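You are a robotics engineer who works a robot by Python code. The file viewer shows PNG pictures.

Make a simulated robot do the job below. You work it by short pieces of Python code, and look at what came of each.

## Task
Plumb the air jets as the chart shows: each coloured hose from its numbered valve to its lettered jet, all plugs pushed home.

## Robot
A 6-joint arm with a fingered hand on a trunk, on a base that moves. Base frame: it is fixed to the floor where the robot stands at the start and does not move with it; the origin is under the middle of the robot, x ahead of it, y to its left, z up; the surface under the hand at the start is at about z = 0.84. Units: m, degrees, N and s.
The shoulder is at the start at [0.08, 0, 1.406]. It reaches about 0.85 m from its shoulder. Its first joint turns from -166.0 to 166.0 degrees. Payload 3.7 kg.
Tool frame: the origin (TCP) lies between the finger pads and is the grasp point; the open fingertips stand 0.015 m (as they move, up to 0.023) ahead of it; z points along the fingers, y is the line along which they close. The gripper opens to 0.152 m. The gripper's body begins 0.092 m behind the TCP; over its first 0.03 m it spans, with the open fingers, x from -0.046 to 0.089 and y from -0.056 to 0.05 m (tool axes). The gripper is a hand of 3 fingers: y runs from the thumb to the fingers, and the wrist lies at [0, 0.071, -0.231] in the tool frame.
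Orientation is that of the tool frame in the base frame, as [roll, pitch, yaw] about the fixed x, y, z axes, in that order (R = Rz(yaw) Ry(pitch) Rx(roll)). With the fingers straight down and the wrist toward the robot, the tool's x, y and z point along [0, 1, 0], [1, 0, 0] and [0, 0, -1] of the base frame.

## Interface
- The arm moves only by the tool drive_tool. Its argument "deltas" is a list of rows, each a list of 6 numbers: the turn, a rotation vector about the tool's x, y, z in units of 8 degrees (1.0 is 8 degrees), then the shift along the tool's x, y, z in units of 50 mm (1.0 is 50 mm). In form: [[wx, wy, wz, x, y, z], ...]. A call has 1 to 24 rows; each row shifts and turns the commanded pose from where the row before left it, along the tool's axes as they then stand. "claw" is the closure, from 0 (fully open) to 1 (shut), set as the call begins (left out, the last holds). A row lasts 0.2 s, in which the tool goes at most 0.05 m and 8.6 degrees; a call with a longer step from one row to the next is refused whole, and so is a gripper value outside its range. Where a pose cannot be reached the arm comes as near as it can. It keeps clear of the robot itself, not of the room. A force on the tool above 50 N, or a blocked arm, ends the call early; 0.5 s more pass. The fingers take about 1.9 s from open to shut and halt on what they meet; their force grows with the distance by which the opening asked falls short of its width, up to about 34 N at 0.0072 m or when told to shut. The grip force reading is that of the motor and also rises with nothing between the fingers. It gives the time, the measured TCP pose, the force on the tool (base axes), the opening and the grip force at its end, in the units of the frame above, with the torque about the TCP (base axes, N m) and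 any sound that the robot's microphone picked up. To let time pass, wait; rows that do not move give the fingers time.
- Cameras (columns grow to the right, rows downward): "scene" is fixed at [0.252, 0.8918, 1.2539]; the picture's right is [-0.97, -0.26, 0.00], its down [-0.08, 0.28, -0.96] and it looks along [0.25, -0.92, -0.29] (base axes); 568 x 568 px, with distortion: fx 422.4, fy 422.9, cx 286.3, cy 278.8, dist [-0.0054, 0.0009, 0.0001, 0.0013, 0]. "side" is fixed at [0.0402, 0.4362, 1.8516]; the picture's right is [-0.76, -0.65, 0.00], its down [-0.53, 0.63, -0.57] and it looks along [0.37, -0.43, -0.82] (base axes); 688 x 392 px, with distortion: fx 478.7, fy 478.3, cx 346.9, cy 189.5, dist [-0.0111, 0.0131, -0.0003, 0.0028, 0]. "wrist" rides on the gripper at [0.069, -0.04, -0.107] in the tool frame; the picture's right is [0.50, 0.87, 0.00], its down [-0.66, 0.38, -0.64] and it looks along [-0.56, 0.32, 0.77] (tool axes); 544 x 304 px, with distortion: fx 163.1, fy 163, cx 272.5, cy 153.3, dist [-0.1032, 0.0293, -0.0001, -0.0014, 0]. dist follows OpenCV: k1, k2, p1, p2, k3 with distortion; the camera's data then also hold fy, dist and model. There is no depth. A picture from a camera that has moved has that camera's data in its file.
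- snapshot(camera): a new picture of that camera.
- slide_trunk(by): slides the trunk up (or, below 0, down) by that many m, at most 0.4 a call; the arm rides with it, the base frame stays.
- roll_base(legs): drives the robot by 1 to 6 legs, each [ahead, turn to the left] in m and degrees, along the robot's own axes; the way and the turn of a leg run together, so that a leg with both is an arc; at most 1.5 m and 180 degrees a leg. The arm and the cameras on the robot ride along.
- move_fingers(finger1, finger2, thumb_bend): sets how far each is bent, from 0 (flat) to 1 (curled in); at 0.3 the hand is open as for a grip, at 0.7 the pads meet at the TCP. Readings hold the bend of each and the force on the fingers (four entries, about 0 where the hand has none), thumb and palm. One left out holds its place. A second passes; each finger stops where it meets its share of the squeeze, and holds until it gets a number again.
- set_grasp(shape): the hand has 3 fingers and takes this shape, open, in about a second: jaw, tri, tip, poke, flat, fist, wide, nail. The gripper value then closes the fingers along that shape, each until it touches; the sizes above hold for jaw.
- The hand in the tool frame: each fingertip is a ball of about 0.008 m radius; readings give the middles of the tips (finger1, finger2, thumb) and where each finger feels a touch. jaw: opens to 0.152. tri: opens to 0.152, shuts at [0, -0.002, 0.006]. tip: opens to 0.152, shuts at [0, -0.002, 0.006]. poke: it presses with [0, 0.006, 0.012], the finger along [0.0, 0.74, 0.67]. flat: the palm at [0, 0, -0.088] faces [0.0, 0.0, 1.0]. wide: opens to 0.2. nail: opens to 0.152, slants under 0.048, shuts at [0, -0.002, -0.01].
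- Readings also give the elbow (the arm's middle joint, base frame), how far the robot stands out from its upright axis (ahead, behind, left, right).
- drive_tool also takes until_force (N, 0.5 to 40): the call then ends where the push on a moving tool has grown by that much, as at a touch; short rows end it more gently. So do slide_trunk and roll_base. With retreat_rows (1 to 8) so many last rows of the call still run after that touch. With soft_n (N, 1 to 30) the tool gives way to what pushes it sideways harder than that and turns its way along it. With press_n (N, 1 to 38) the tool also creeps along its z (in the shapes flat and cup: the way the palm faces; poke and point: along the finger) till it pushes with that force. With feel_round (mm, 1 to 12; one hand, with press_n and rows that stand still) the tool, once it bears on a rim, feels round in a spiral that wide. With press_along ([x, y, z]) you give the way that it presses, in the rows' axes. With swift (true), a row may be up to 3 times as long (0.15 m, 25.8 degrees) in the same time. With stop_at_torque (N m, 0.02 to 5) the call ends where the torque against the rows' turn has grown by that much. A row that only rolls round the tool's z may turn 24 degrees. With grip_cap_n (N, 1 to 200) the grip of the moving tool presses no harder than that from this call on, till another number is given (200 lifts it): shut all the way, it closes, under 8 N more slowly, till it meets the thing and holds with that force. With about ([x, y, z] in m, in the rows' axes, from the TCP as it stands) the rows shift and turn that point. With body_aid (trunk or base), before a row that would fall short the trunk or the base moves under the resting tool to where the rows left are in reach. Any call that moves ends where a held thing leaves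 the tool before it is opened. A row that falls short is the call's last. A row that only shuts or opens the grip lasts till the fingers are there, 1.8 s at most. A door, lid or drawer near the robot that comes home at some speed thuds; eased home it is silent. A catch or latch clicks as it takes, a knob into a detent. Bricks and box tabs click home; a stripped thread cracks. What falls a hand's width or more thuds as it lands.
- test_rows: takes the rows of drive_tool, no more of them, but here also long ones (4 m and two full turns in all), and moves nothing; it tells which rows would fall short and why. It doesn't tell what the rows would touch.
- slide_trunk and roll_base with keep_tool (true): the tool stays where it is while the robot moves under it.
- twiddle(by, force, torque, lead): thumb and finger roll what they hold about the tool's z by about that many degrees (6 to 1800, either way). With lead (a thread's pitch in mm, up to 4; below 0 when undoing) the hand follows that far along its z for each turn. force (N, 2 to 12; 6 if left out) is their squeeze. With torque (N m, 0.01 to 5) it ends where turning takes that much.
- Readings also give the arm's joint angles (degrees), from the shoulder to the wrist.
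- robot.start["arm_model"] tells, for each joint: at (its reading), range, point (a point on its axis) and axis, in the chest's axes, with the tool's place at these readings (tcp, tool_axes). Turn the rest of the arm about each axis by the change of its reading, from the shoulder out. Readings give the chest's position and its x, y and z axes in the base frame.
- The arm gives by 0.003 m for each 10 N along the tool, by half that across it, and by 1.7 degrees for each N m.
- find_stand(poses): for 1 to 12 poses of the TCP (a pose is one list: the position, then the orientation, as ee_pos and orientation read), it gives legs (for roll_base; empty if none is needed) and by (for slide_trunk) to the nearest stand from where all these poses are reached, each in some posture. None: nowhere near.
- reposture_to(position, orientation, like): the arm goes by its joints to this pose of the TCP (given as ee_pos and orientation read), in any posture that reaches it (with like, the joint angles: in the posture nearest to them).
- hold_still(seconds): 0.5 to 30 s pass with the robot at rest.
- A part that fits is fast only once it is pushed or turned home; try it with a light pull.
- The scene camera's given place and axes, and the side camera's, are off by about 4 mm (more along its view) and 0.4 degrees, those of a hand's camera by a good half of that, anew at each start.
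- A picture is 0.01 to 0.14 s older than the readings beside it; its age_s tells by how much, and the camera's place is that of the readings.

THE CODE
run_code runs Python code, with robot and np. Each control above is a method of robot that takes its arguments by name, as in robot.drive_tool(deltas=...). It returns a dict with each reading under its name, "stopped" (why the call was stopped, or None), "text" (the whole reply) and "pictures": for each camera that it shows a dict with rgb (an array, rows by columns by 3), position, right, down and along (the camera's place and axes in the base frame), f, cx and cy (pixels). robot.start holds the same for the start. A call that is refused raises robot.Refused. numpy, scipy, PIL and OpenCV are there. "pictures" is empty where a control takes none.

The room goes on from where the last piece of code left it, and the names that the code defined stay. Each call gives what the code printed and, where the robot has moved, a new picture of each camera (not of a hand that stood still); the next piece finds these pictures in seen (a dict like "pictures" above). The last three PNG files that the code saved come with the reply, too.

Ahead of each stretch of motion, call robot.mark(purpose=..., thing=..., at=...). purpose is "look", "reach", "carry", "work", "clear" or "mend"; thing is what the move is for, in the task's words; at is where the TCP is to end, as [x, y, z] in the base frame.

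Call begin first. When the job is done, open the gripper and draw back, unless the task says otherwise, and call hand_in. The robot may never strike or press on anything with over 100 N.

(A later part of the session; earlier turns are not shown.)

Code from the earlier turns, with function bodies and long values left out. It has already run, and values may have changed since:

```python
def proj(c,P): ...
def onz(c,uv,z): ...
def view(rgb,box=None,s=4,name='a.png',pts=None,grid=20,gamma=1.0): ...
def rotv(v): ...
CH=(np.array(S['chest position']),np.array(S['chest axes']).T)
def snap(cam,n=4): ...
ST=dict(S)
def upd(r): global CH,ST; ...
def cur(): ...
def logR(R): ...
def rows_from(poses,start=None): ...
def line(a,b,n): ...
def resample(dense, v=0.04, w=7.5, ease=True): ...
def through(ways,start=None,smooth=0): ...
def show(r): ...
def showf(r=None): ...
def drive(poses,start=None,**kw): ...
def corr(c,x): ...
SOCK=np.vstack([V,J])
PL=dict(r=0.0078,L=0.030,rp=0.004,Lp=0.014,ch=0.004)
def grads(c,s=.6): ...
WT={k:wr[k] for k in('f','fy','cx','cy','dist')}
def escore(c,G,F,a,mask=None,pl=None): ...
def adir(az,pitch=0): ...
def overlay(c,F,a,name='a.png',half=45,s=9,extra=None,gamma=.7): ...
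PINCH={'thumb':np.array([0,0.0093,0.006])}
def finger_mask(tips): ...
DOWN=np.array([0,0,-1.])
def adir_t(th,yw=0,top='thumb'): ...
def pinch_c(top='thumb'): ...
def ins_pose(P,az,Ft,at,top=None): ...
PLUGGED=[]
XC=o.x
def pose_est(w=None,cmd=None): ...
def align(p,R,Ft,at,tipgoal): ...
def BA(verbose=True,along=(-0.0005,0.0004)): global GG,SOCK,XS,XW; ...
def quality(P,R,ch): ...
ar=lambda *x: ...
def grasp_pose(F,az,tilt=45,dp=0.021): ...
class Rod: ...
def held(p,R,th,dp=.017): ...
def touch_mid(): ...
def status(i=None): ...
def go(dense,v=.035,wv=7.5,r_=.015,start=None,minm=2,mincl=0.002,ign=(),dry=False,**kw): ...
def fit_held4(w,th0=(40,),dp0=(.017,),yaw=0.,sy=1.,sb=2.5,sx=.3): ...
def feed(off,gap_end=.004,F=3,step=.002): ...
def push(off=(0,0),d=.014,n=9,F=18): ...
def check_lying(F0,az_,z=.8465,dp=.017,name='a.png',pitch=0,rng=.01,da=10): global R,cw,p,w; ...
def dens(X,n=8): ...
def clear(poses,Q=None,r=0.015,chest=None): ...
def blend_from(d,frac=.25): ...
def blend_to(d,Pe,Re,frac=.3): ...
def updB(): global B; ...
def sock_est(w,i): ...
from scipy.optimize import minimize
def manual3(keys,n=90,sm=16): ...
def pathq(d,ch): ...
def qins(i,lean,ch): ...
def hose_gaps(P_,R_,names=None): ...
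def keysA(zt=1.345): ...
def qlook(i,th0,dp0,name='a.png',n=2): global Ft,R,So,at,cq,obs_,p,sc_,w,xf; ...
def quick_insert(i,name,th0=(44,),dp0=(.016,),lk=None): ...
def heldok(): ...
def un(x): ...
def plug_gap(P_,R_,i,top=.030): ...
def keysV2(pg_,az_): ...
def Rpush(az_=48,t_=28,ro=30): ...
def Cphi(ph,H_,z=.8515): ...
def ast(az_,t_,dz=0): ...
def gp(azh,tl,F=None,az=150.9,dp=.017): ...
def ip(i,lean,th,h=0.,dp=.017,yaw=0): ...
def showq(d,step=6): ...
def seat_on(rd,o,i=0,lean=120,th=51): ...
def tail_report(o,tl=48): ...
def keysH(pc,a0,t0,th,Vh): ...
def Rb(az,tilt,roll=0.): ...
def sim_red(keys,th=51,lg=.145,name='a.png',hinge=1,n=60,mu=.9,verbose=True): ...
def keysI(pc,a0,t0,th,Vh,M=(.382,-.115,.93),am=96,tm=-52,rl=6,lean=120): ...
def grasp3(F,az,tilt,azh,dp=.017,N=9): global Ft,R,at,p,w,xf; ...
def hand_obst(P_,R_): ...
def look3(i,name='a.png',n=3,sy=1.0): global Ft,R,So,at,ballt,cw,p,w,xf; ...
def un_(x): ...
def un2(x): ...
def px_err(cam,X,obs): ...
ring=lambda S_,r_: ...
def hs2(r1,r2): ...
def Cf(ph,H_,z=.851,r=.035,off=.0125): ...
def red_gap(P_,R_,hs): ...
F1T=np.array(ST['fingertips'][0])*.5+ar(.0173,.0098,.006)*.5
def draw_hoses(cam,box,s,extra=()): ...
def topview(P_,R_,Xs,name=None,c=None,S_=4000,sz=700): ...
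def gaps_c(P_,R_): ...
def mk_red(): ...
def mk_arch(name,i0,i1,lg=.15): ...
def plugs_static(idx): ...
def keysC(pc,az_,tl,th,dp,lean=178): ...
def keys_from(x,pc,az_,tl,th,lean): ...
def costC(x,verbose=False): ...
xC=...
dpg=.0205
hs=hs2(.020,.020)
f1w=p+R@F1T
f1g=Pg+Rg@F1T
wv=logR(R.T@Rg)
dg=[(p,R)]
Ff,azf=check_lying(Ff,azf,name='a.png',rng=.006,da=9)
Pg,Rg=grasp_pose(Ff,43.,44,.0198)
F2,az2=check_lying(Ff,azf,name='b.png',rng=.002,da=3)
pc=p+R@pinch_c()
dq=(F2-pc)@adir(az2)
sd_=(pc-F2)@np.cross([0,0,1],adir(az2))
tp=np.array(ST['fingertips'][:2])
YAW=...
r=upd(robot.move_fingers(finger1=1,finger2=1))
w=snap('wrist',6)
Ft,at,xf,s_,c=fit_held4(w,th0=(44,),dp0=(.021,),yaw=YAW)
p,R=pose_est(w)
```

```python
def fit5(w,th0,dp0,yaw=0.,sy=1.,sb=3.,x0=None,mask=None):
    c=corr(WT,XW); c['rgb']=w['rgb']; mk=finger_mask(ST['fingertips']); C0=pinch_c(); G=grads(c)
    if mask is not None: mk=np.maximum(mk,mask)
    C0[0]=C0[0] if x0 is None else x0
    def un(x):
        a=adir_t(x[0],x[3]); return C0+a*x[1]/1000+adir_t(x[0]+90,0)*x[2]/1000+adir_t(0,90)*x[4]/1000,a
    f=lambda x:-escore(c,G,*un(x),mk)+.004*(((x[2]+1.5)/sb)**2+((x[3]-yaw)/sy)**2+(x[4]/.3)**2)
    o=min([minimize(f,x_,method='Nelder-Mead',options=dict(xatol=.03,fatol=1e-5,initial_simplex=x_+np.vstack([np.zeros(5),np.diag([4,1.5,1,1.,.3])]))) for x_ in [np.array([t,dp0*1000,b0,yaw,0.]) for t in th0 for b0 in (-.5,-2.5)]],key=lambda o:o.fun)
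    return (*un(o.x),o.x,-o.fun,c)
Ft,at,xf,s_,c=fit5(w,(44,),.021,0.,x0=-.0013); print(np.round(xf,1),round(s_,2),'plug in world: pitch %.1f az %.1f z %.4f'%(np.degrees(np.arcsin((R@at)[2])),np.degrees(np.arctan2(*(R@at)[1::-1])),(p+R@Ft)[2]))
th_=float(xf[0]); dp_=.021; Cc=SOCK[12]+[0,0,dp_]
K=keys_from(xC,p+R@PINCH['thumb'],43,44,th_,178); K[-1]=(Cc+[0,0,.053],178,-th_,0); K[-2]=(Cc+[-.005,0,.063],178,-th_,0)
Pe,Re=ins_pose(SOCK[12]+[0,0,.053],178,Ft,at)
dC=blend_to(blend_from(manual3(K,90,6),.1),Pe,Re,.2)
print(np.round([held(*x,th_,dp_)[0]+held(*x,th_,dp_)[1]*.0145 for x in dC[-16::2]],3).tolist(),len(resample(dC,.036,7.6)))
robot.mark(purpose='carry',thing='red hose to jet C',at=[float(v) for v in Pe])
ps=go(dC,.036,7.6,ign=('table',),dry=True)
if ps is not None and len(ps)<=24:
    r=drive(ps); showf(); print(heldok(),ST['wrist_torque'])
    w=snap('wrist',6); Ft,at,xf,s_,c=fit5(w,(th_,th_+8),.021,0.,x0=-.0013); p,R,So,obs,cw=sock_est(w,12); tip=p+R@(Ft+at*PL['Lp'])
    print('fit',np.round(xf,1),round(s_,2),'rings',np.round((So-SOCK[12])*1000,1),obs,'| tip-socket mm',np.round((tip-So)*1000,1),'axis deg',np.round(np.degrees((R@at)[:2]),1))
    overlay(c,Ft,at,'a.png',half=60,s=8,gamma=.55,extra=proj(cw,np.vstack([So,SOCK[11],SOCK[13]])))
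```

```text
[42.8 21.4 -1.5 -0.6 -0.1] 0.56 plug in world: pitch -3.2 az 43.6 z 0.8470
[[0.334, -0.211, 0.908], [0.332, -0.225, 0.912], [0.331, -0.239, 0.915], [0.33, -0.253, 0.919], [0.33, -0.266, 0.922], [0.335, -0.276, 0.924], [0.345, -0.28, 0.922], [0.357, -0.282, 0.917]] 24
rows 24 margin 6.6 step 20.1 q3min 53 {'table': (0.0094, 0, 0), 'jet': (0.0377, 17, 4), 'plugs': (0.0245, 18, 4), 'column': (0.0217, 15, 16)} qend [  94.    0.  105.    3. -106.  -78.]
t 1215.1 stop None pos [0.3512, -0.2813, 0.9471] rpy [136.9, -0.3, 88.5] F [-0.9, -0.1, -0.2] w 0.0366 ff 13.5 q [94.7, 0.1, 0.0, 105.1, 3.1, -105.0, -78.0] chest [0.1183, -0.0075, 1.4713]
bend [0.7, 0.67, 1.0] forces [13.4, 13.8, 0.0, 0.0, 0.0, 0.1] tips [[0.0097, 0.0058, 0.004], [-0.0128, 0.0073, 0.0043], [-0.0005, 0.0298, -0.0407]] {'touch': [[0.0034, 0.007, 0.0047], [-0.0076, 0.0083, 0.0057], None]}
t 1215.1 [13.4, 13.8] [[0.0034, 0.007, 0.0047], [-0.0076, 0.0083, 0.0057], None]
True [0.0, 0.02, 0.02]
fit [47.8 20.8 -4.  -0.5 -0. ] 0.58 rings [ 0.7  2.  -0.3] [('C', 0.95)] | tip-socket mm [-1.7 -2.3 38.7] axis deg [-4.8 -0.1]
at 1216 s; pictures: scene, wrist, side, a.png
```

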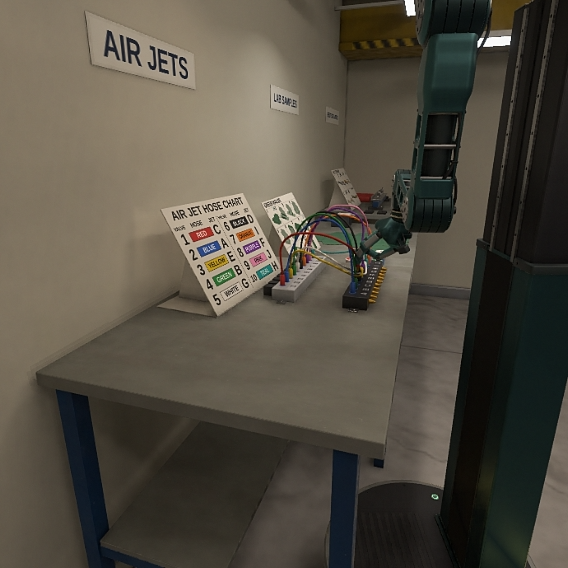

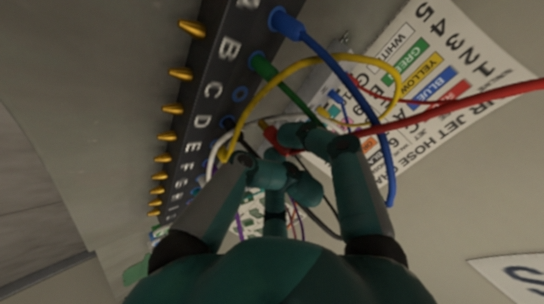

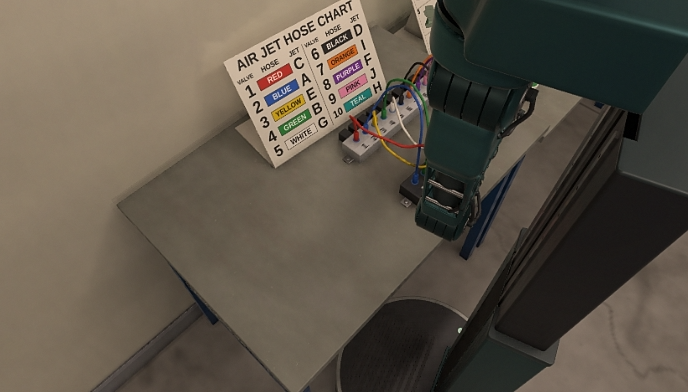

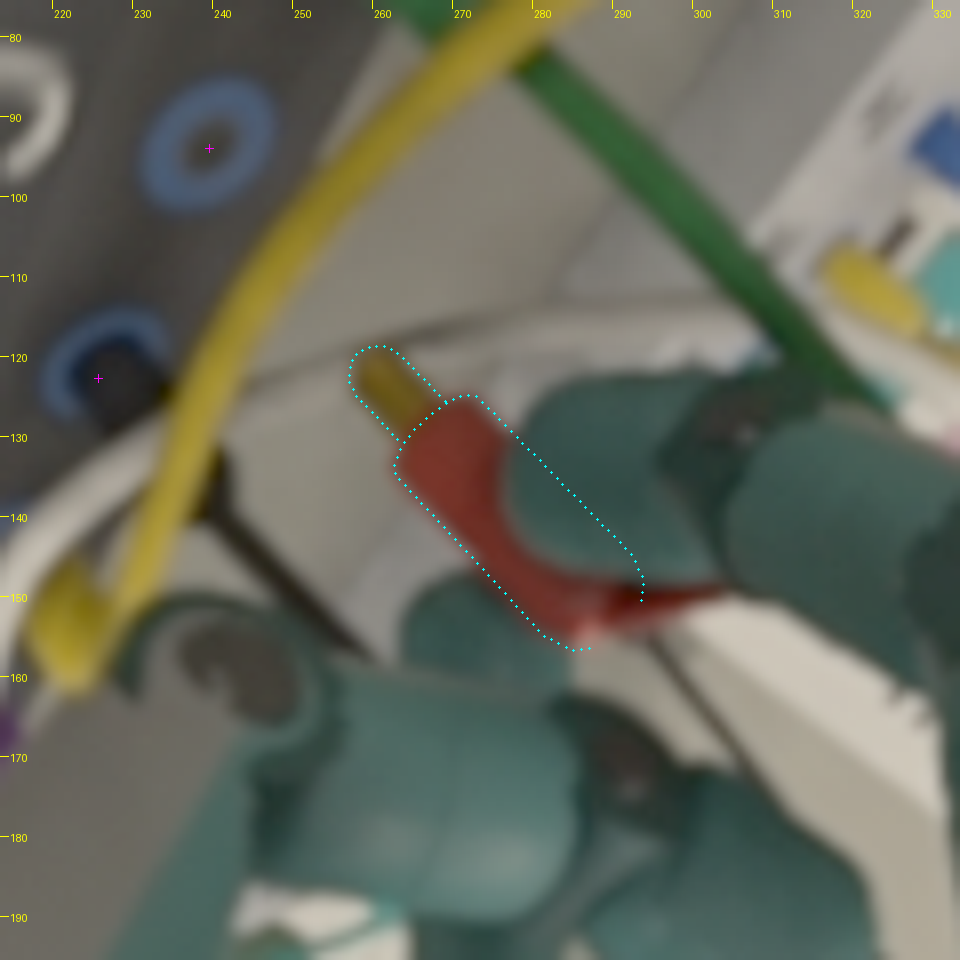

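```python
scene=snap('scene',8); cc=corr(scene,XC)
view(w['rgb'],(190,20,410,200),s=6,name='a.png',grid=10,gamma=.6)
view(scene['rgb'],(325,235,395,305),s=14,name='b.png',grid=5,gamma=.6,pts=proj(cc,np.vstack([So,tip])))
yw_=np.array([(300,66),(288,72.5),(278,78.5),(268,86.5),(258,96),(249.5,106),(243,116),(238,126),(234,136),(230,146),(226,155)],float)
ww_=np.array([(305,115.5),(290,115.5),(275,117),(265,119.5),(255,122),(244,125.5),(230,131),(221,137),(215,144),(211.5,152)],float)
for nm,U in (('yellow',yw_),('white',ww_)):
    print(nm)
    for u in U: print(u,[np.round((onz(cw,u,z)-So)[:2]*1000).astype(int).tolist() for z in (.885,.895,.905,.915)])
```

```text
yellow
[300.  66.] [[54, 49], [39, 51], [24, 53], [9, 55]]
[288.   72.5] [[41, 38], [27, 41], [13, 44], [0, 47]]
[278.   78.5] [[31, 29], [18, 33], [5, 37], [-8, 41]]
[268.   86.5] [[22, 18], [10, 23], [-2, 28], [-14, 33]]
[258.  96.] [[15, 6], [4, 12], [-8, 18], [-19, 24]]
[249.5 106. ] [[10, -7], [-1, 0], [-12, 7], [-23, 14]]
[243. 116.] [[8, -21], [-3, -13], [-14, -4], [-24, 4]]
[238. 126.] [[8, -36], [-3, -26], [-14, -17], [-25, -7]]
[234. 136.] [[9, -52], [-2, -41], [-13, -30], [-24, -19]]
[230. 146.] [[10, -70], [-1, -58], [-12, -45], [-23, -32]]
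[226. 155.] [[11, -89], [0, -74], [-11, -60], [-22, -45]]
white
[305.  115.5] [[148, -21], [125, -13], [101, -5], [78, 4]]
[290.  115.5] [[101, -21], [82, -13], [63, -4], [44, 4]]
[275. 117.] [[66, -24], [50, -15], [34, -7], [18, 2]]
[265.  119.5] [[49, -28], [34, -19], [20, -10], [5, -1]]
[255. 122.] [[32, -31], [19, -22], [6, -13], [-7, -3]]
[244.  125.5] [[17, -36], [5, -26], [-6, -17], [-18, -7]]
[230. 131.] [[-1, -43], [-11, -33], [-21, -22], [-31, -12]]
[221. 137.] [[-10, -51], [-19, -40], [-28, -29], [-37, -18]]
[215. 144.] [[-14, -62], [-23, -50], [-32, -38], [-41, -26]]
[211.5 152. ] [[-15, -76], [-24, -62], [-32, -49], [-41, -36]]
at 1216 s; pictures: a.png, b.png
```

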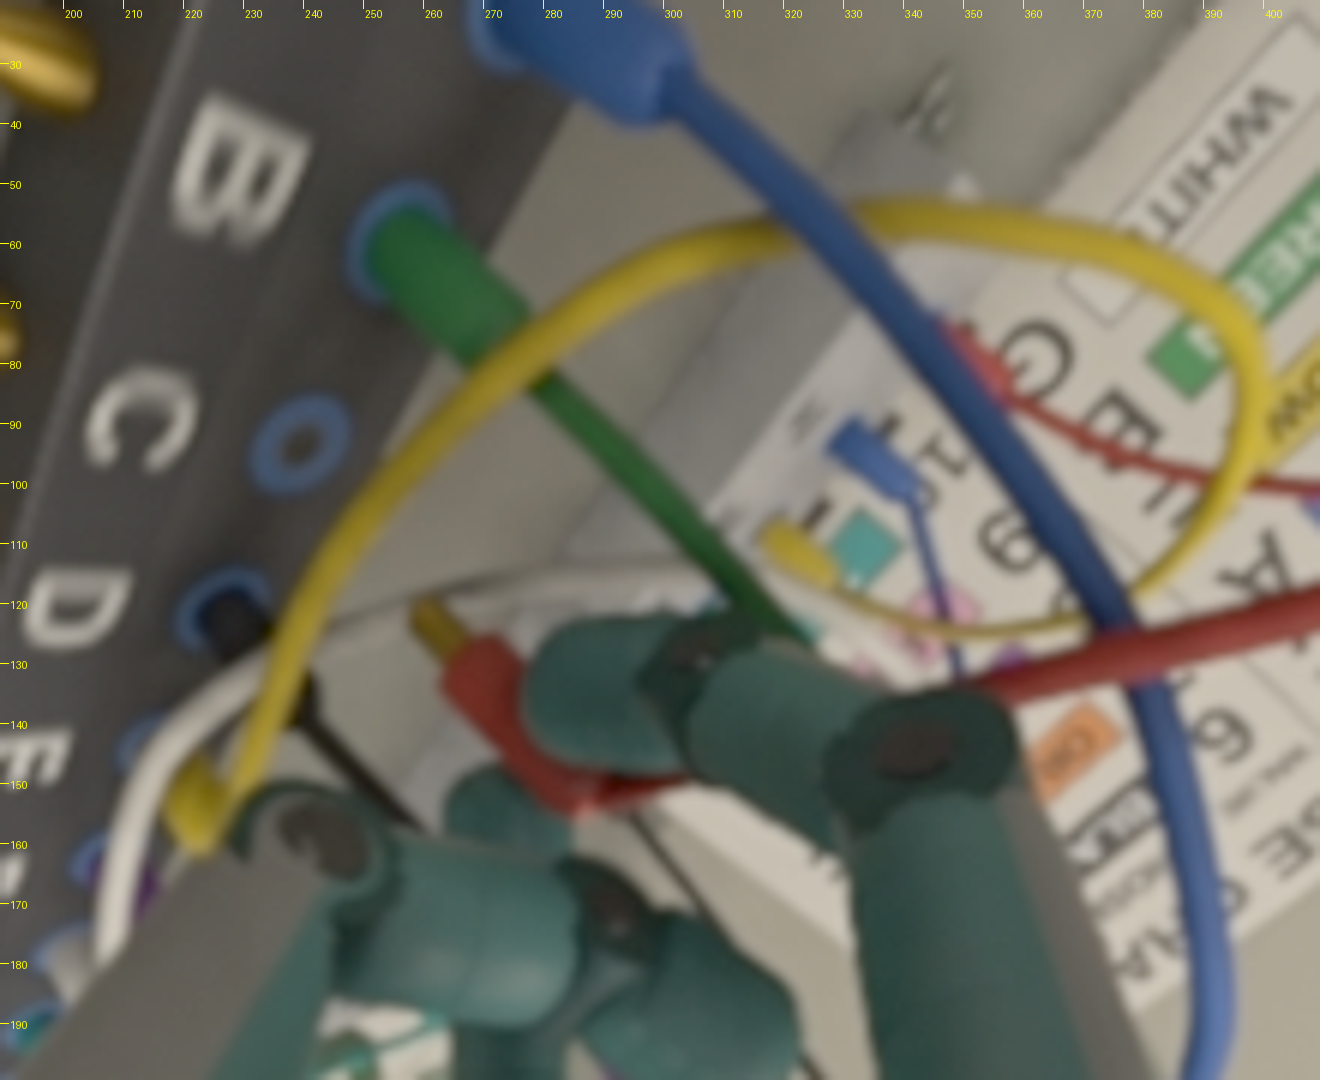

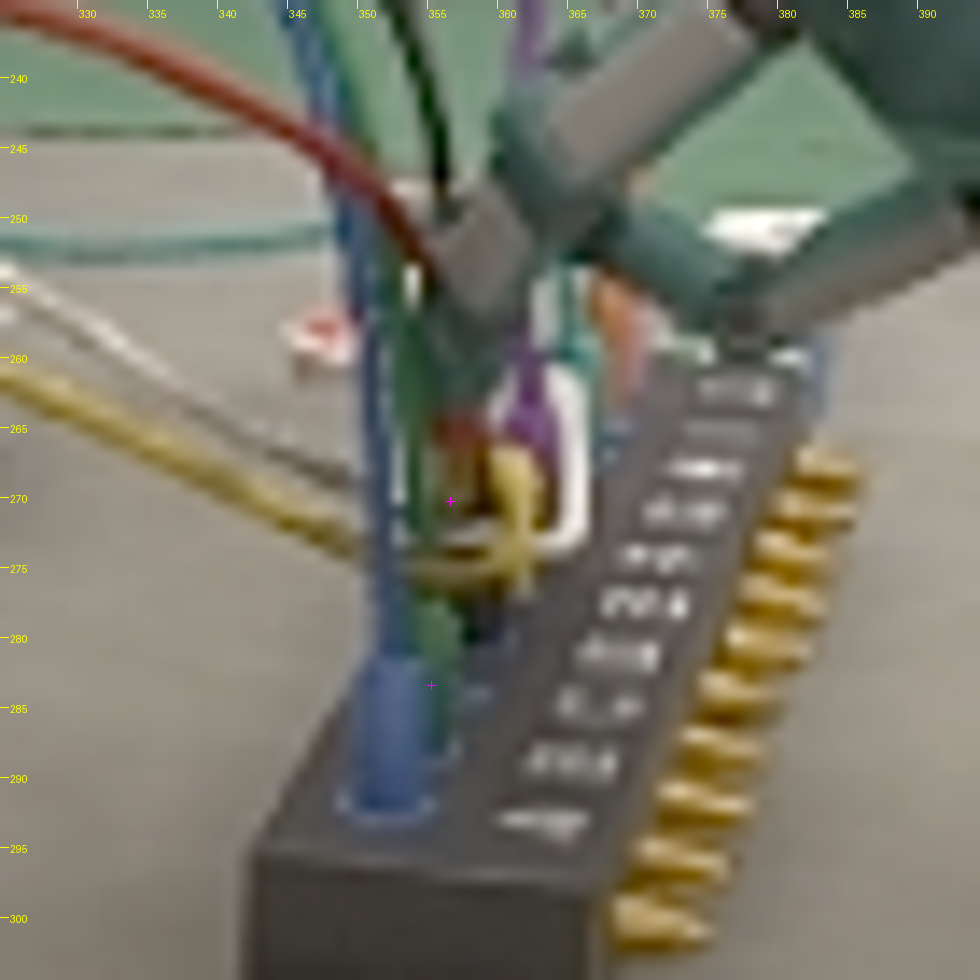

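```python
def look5(i,name='a.png',n=5,sy=1.,half=32,s=14,mask=None):
    global w,Ft,at,p,R,So,xf,cw,tip,c
    tm=touch_mid(); x0=pinch_c()[0] if tm is None else .65*pinch_c()[0]+.35*tm[0]
    w=snap('wrist',n); Ft,at,xf,s_,c=fit5(w,(xf[0],),xf[1]/1000,YAW,sy=sy,sb=6,x0=x0,mask=mask); p,R,So,obs,cw=sock_est(w,i); tip=p+R@(Ft+at*PL['Lp'])
    print('fit',np.round(xf,1),round(s_,2),'x0 %.1f'%(x0*1e3),'rings',np.round((So-SOCK[i])*1000,1),obs,'| tip-socket mm',np.round((tip-So)*1000,1),'axis deg',np.round(np.degrees((R@at)[:2]),1))
    overlay(c,Ft,at,name,half=half,s=s,gamma=.55,extra=proj(cw,So))
for yw in (-4,-2,0,2,4):
    F_,a_,x_,s_,c=fit5(w,(47,),.021,yw,sy=.3,sb=6,x0=-.0017); print(np.round(x_,1),round(s_,3),np.round((p+R@(F_+a_*PL['Lp'])-So)*1000,1))
Ft,at,xf,s_,c=fit5(w,(47,),.021,-.5,sy=1,sb=6,x0=-.0017); YAW=-.5
P2,R2=align(p,R,Ft,at,So+[0,0,.004]); print(plug_gap(P2-[0,0,.0185],R2,11),plug_gap(P2-[0,0,.0185],R2,13),quality(P2,R2,CH)[0])
P1,R1=align(p,R,Ft,at,So+[0,0,.026])
robot.mark(purpose='carry',thing='red hose to jet C',at=[float(v) for v in P2])
r=drive(line((p,R),(P1,R1),2)+line((P1,R1),(P2,R2),4)+[(P2,R2)],start=(p,R),until_force=5); showf(); print(ST['wrist_torque']); look5(12)
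```

```text
[42.9 22.8 -5.1 -4.  -0. ] 0.608 [ 2.3 -5.2 37. ]
[44.2 22.1 -4.5 -2.1 -0.1] 0.6 [ 1.  -3.9 37.5]
[47.6 21.  -4.4 -0.1 -0.1] 0.588 [-1.2 -2.5 38.4]
[49.4 20.6 -4.2  1.9 -0.1] 0.574 [-2.5 -1.3 38.8]
[51.7 19.9 -3.8  3.9 -0.1] 0.557 [-4.1 -0.1 39.7]
-2.1 2.7 16.728496850378107
t 1217.7 stop None pos [0.3475, -0.2798, 0.9129] rpy [136.2, -1.8, 88.3] F [-0.9, 0.7, -0.3] w 0.0361 ff 13.4 q [96.0, -0.2, 0.0, 97.6, 4.1, -98.5, -79.3] chest [0.1175, -0.0072, 1.471]
bend [0.7, 0.67, 1.0] forces [13.4, 13.8, 0.0, 0.1, 0.0, 0.1] tips [[0.0097, 0.0058, 0.004], [-0.0128, 0.0073, 0.0043], [-0.0001, 0.0298, -0.0408]] {'touch': [[0.0049, 0.007, 0.0049], [-0.0077, 0.0088, 0.0049], None]}
[-0.01, -0.02, -0.01]
fit [43.9 21.2 -3.3 -1.3 -0. ] 0.49 x0 -1.5 rings [-0.2  1.5 -0.8] [('C', 0.79)] | tip-socket mm [-2.1  1.2  4.4] axis deg [-0.1  0.4]
at 1218 s; pictures: scene, wrist, side, a.png
```

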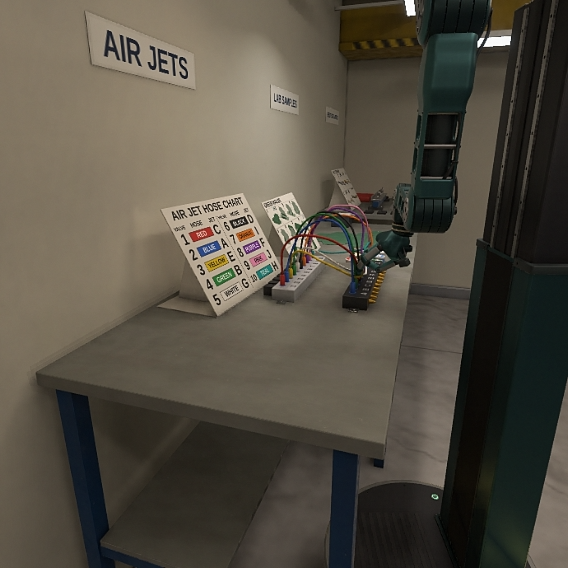

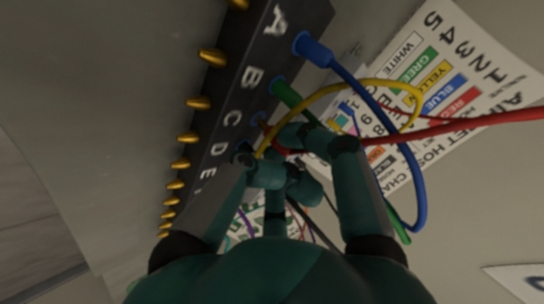

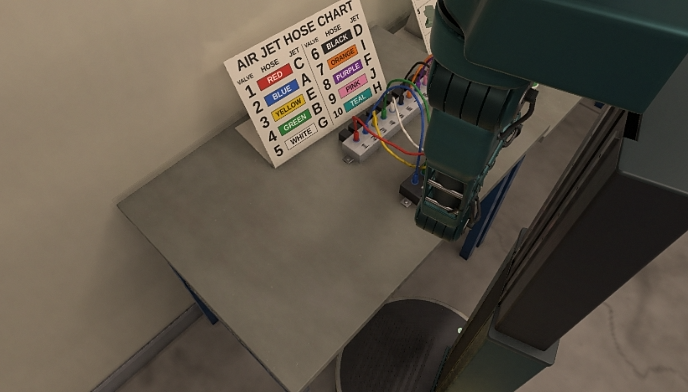

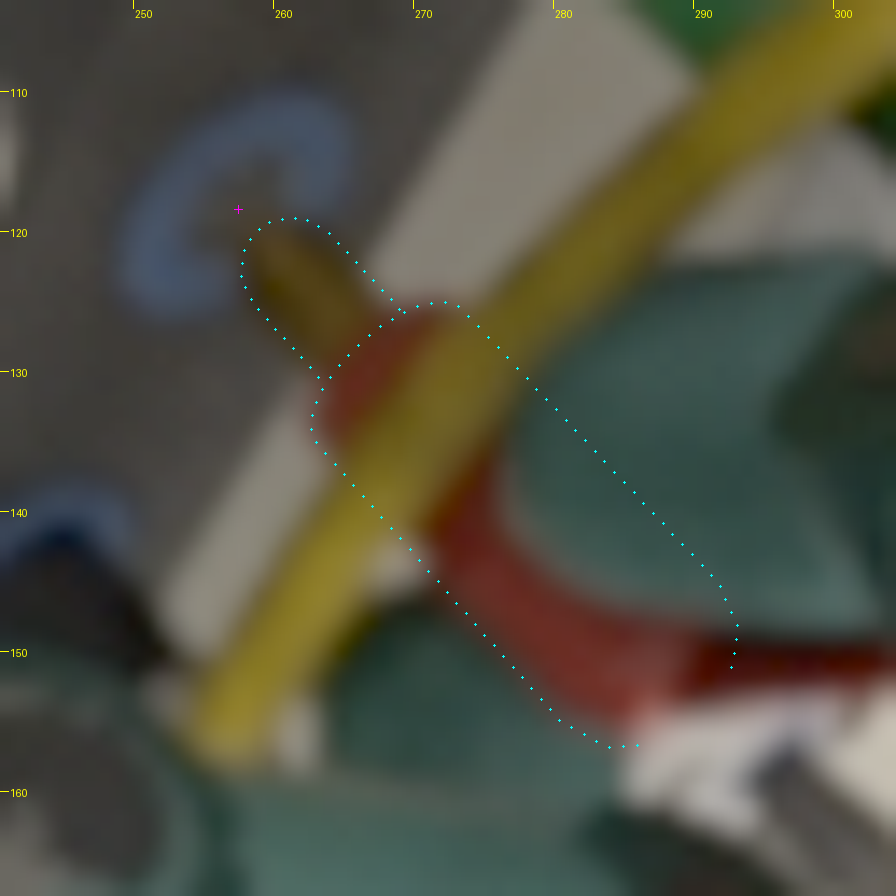

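```python
robot.mark(purpose='work',thing='red plug into jet C',at=[float(v) for v in p-[0,0,.019]])
r=feed((-.0017,.0009),F=4.5); p_,R_=pose_est(); gap=(p_+R_@Ft-So)[2]; showf()
if gap<.0105 and not r.get('heard'):
    r=push((0,0),.008,4,11); showf()
w=snap('wrist',5); view(w['rgb'],(225,75,345,185),s=8,name='a.png',grid=10,gamma=.55)
```

```text
t 1219.8 stop stopped in row 8: the force on the tool changed by as much as was asked; the commanded pose now lies on the row's line, as far along as the tool got F [-0.1, 0.4, 1.2] T [-0.03, -0.02, -0.01] ff [13.7, 14.3, 0.0] heard None | front gap [-0.9  0.6 10.7] touch [-2.5  0.8 32.1] tipsx [  9.7 -12.5]
bend [0.7, 0.67, 1.0] forces [13.7, 14.3, 0.0, 0.0, 0.0, 0.0] tips [[0.0097, 0.0058, 0.004], [-0.0125, 0.0068, 0.0035], [-0.0002, 0.0304, -0.0408]] {'touch': [[0.0053, 0.0079, 0.0054], [-0.0079, 0.008, 0.0051], None]}
at 1220 s; pictures: scene, wrist, side, a.png
```

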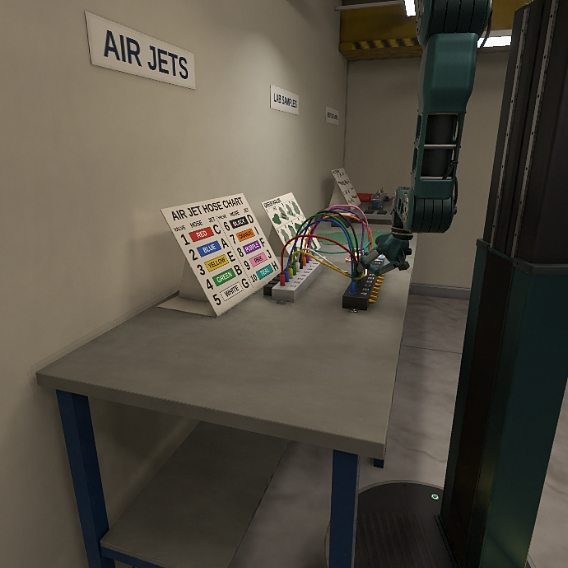

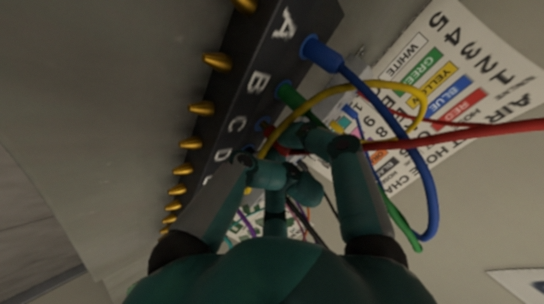

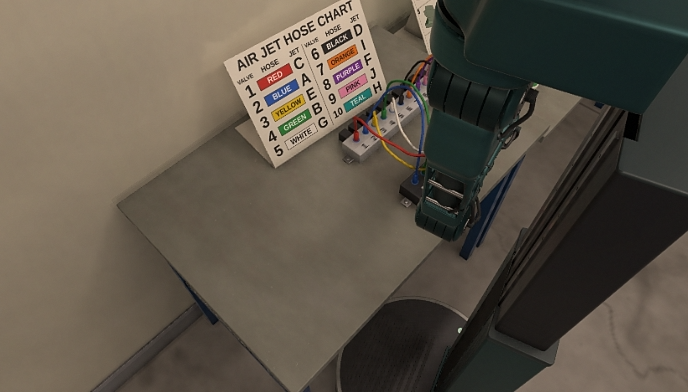

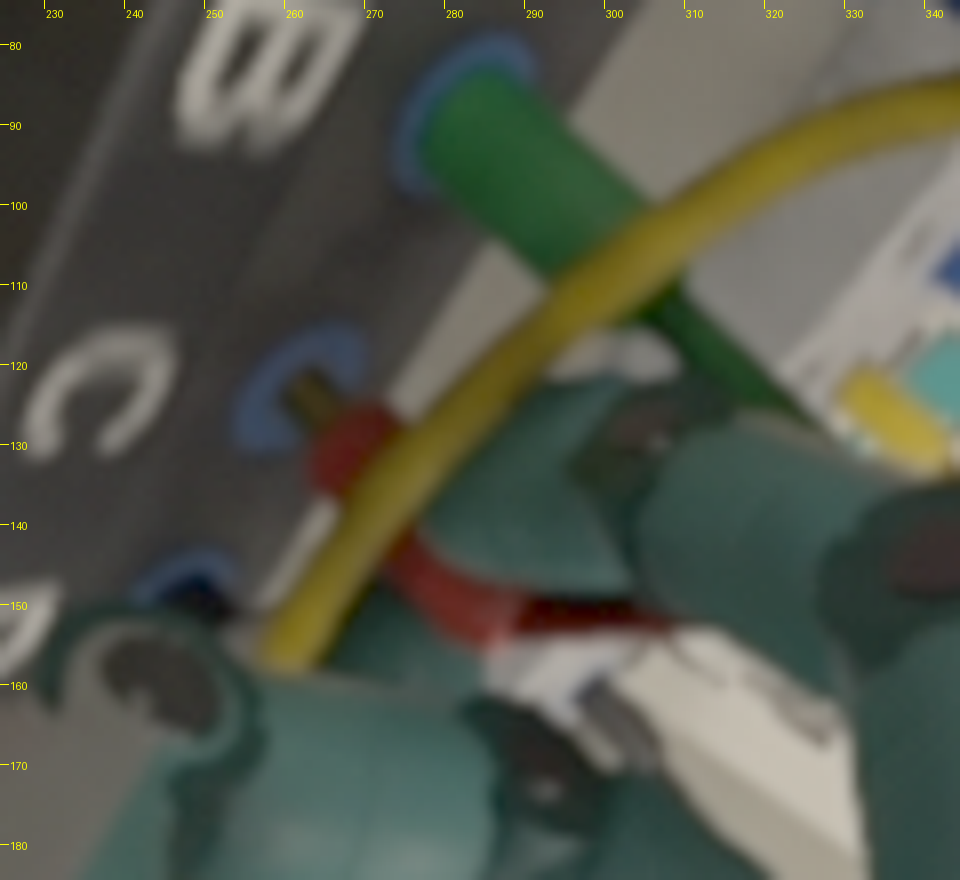

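```python
r=push((-.0004,0),.012,6,13); showf()
w=snap('wrist',5); view(w['rgb'],(225,75,345,185),s=8,name='a.png',grid=10,gamma=.55)
```

```text
t 1221.9 stop stopped in row 7: the force on the tool changed by as much as was asked; the commanded pose now lies on the row's line, as far along as the tool got F [-2.4, 1.8, 2.3] T [-0.07, -0.06, 0.0] ff [16.0, 15.5, 0.0] heard None | front gap [ 0.1 -0.3  5.9] touch [-2.5 -0.1 27.1] tipsx [  9.9 -12.5]
bend [0.7, 0.67, 1.0] forces [16.0, 15.5, 0.0, 0.1, 0.0, 0.0] tips [[0.0099, 0.0069, 0.0024], [-0.0125, 0.0068, 0.0035], [-0.0002, 0.0304, -0.0408]] {'touch': [[0.0045, 0.0066, 0.0049], [-0.0075, 0.0077, 0.0048], None]}
at 1222 s; pictures: scene, wrist, side, a.png
```

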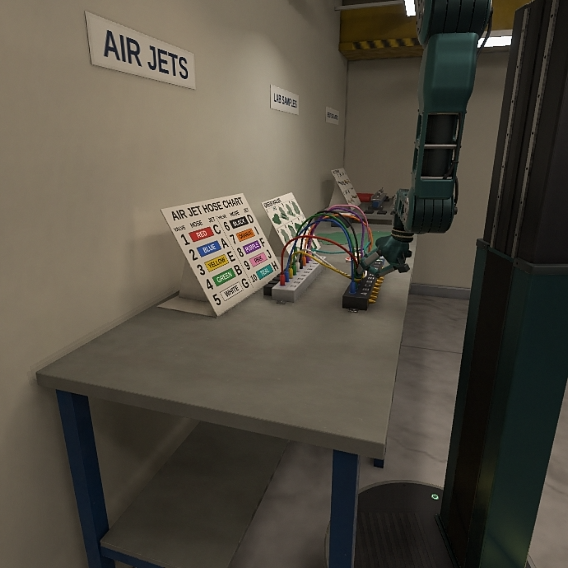

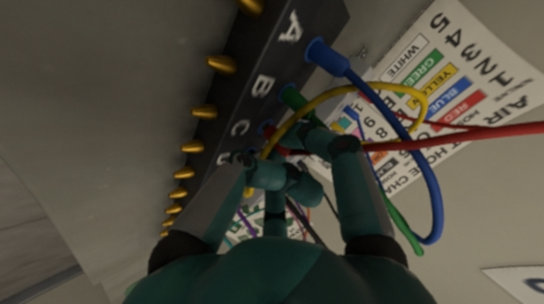

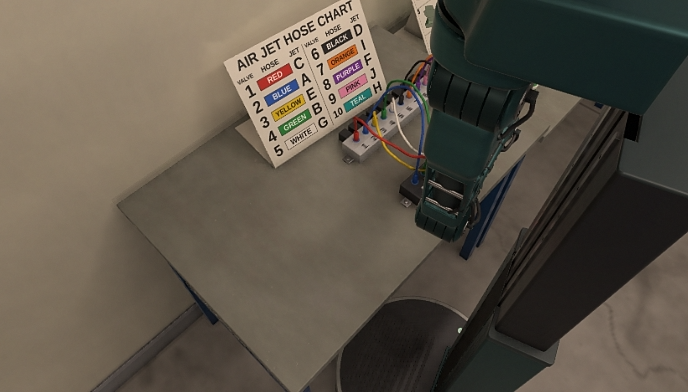

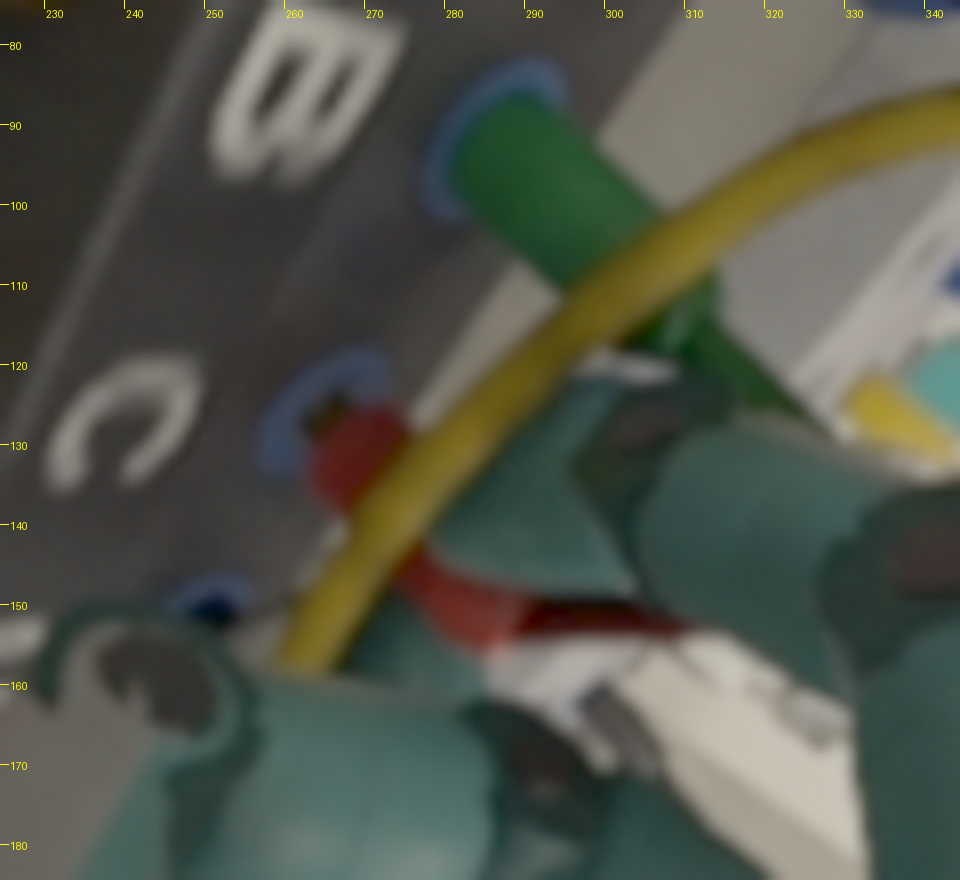

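```python
r=push((.0004,-.0003),.014,7,20); showf()
w=snap('wrist',5); view(w['rgb'],(225,75,345,185),s=8,name='a.png',grid=10,gamma=.55)
```

```text
t 1224.1 stop None F [-1.8, 5.0, 19.6] T [-0.25, -0.19, -0.01] ff [16.6, 21.1, 0.1] heard snap | front gap [-1.8  0.1 -1.6] touch [-3.7  0.7 19.5] tipsx [  9.9 -12.6]
bend [0.7, 0.68, 1.0] forces [16.6, 21.1, 0.1, 0.0, 0.0, 0.0] tips [[0.0099, 0.0069, 0.0024], [-0.0126, 0.0066, 0.0041], [-0.0002, 0.0304, -0.0408]] {'touch': [[0.0042, 0.0071, 0.0055], [-0.0069, 0.0085, 0.0054], None], 'heard': 'snap'}
at 1224 s; pictures: scene, wrist, side, a.png
```

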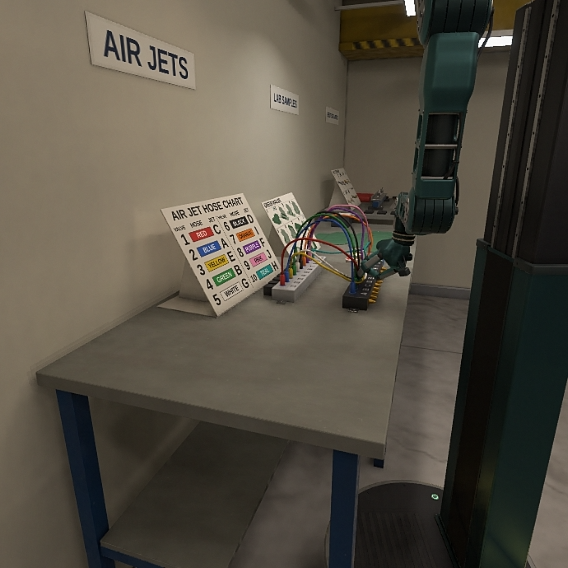

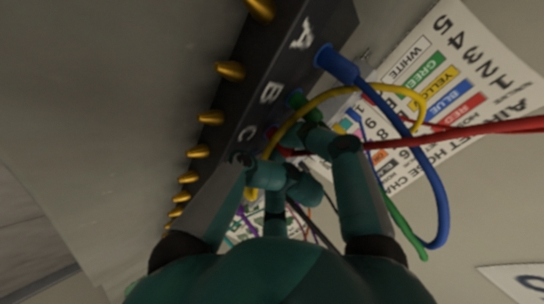

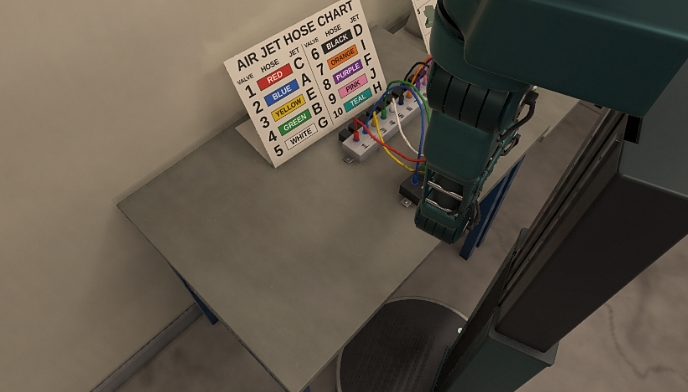

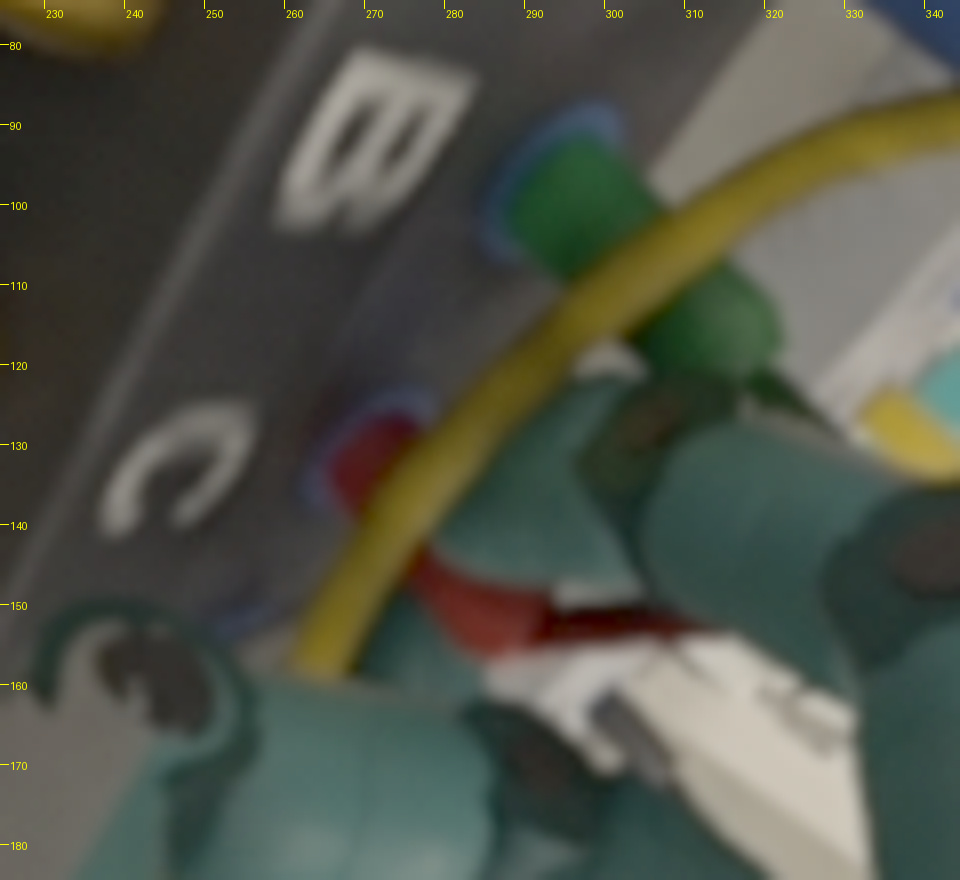

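```python
p,R=cur(); robot.mark(purpose='clear',thing='let go of the seated red plug',at=[float(v) for v in p+[-.07,0,.05]])
r=upd(robot.drive_tool(deltas=[[0,0,0]+[float(v) for v in R.T@ar(0,0,.003)/.05]]*2)); status()
r=upd(robot.move_fingers(finger1=.665,finger2=.65)); showf(); print(ST['force']); PLUGGED.append(12)
p,R=pose_est()
d=through([(p+[-.004,0,.014],R),(p+[-.025,0,.036],R),(p+[-.075,0,.050],R)],start=(p,R),smooth=3)
print(pathq(d,CH)[0],[plug_gap(*x,12) for x in d[:8]])
ps=resample(d[:8],.009,5,ease=False)+resample(d[7:],.025,5); print(len(ps),clear(ps,None,.018))
t=robot.test_rows(deltas=rows_from(ps,(p,R)))['text']; print(t[:80])
if 'fall short' not in t: r=drive(ps,start=(p,R),until_force=8); showf()
```

```text
t 1224.8 stop None F [-1.5, 4.0, 6.1] T [-0.03, -0.12, -0.01] ff [16.1, 18.1, 0.1] heard None | front gap [-0.9 -0.2 -1.3] touch [-3.1  1.  19.8] tipsx [  9.9 -12.6]
bend [0.67, 0.66, 1.0] forces [2.6, 6.2, 0.0, 0.0, 0.1, 0.0] tips [[0.0126, 0.0075, 0.0049], [-0.0144, 0.0087, 0.0049], [-0.0002, 0.0304, -0.0408]] {'touch': [[0.0067, 0.0093, 0.0063], [-0.0351, 0.0171, -0.0026], None]}
[-3.6, 3.3, 5.5]
9.960272639718156 [-7.0, -5.7, -3.3, 1.0, 5.7, 10.5, 15.4, 20.3]
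9 {'table': (0.0519, 0, 4), 'jet': (0.0166, 0, 4), 'plugs': (-0.0032, 0, 1), 'column': (0.0539, 8, 17)}
every row is in reach
fingertips at the last pose, as now bent (base frame): [[0
t 1227.1 stop stopped in row 2: the held thing left the tool; the commanded pose is now the measured one pos [0.3448, -0.2805, 0.896] rpy [135.4, -1.1, 88.5] F [-2.5, 0.3, 3.6] w 0.0372 ff 0.1 q [96.7, -0.2, 0.0, 93.4, 4.7, -93.5, -80.4] chest [0.1165, -0.0053, 1.471]
bend [0.65, 0.64, 1.0] forces [0.1, 0.0, 0.1, 0.1, 0.0, 0.1] tips [[0.0158, 0.0092, 0.0052], [-0.0172, 0.0097, 0.0038], [-0.0002, 0.0304, -0.0408]] {}
at 1227 s; pictures: scene, wrist, side
```

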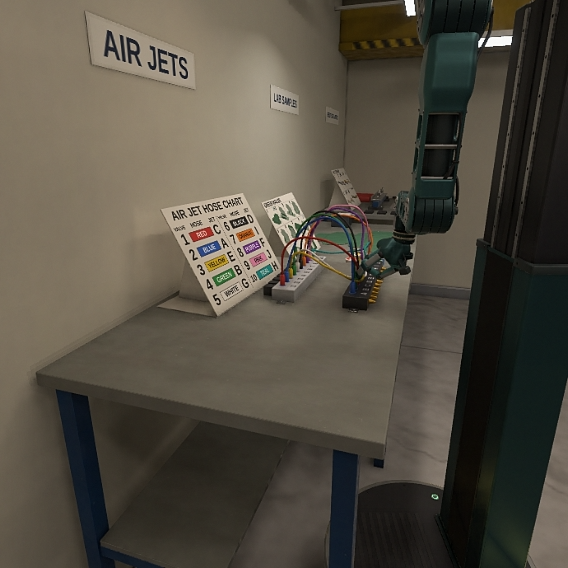

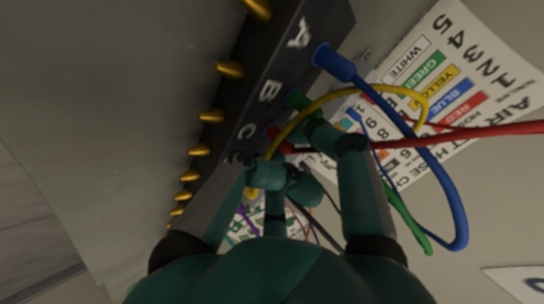

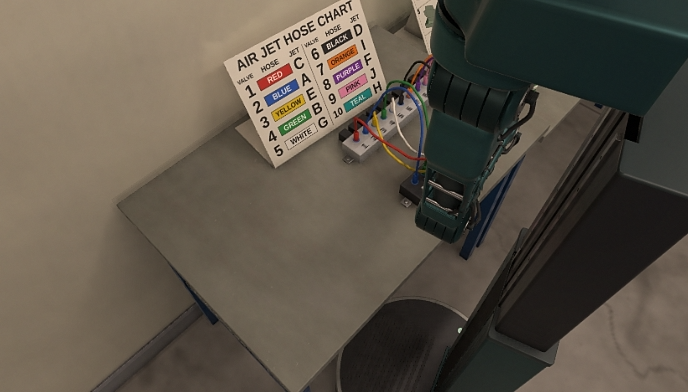

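```python
p,R=pose_est()
d=through([(p+[-.004,0,.012],R),(p+[-.025,0,.034],R),(p+[-.075,0,.047],R)],start=(p,R),smooth=3)
ps=resample(d[:8],.009,5,ease=False)+resample(d[7:],.025,5)
robot.mark(purpose='clear',thing='draw back from the plumbed jets',at=[float(v) for v in ps[-1][0]])
r=drive(ps,start=(p,R),until_force=8); showf()
if not r['stopped']:
    wv_=snap('wrist',6); view(wv_['rgb'],(100,0,440,260),s=4,name='a.png',grid=20,gamma=.55)
    p,R=cur(); robot.mark(purpose='clear',thing='draw back from the plumbed jets',at=[float(v) for v in p-adir(14.4)*.17])
    r=upd(robot.roll_base(legs=[[-.17,0]])); show(r); updB()
    side=snap('side',10); scene=snap('scene',10); cs=corr(side,XS); cc=corr(scene,XC)
    view(side['rgb'],(330,20,530,220),s=6,name='b.png',grid=20,gamma=.7); view(scene['rgb'],(255,190,405,320),s=9,name='c.png',grid=20,gamma=.7)
```

```text
t 1231.6 stop None pos [0.2734, -0.2799, 0.941] rpy [135.5, -1.3, 88.5] F [1.0, 0.4, 0.5] w 0.0376 ff 0.1 q [110.8, -0.4, 0.0, 103.7, 4.4, -104.9, -93.7] chest [0.1178, -0.0073, 1.4713]
bend [0.66, 0.65, 1.0] forces [0.1, 0.0, 0.0, 0.0, 0.1, 0.0] tips [[0.0139, 0.0077, 0.0062], [-0.0159, 0.0093, 0.006], [0.0001, 0.0293, -0.0402]] {}
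t 1233.7 stop None pos [0.1143, -0.3204, 0.941] rpy [135.7, -1.2, 88.5] F [-0.1, 0.8, 0.3] w 0.0376 ff 0.0 q [110.8, -0.4, 0.0, 103.7, 4.4, -104.9, -93.8] chest [-0.041, -0.0493, 1.4708]
base [-0.041 -0.049 14.531]
at 1234 s; pictures: scene, wrist, side, a.png, b.png, c.png
```

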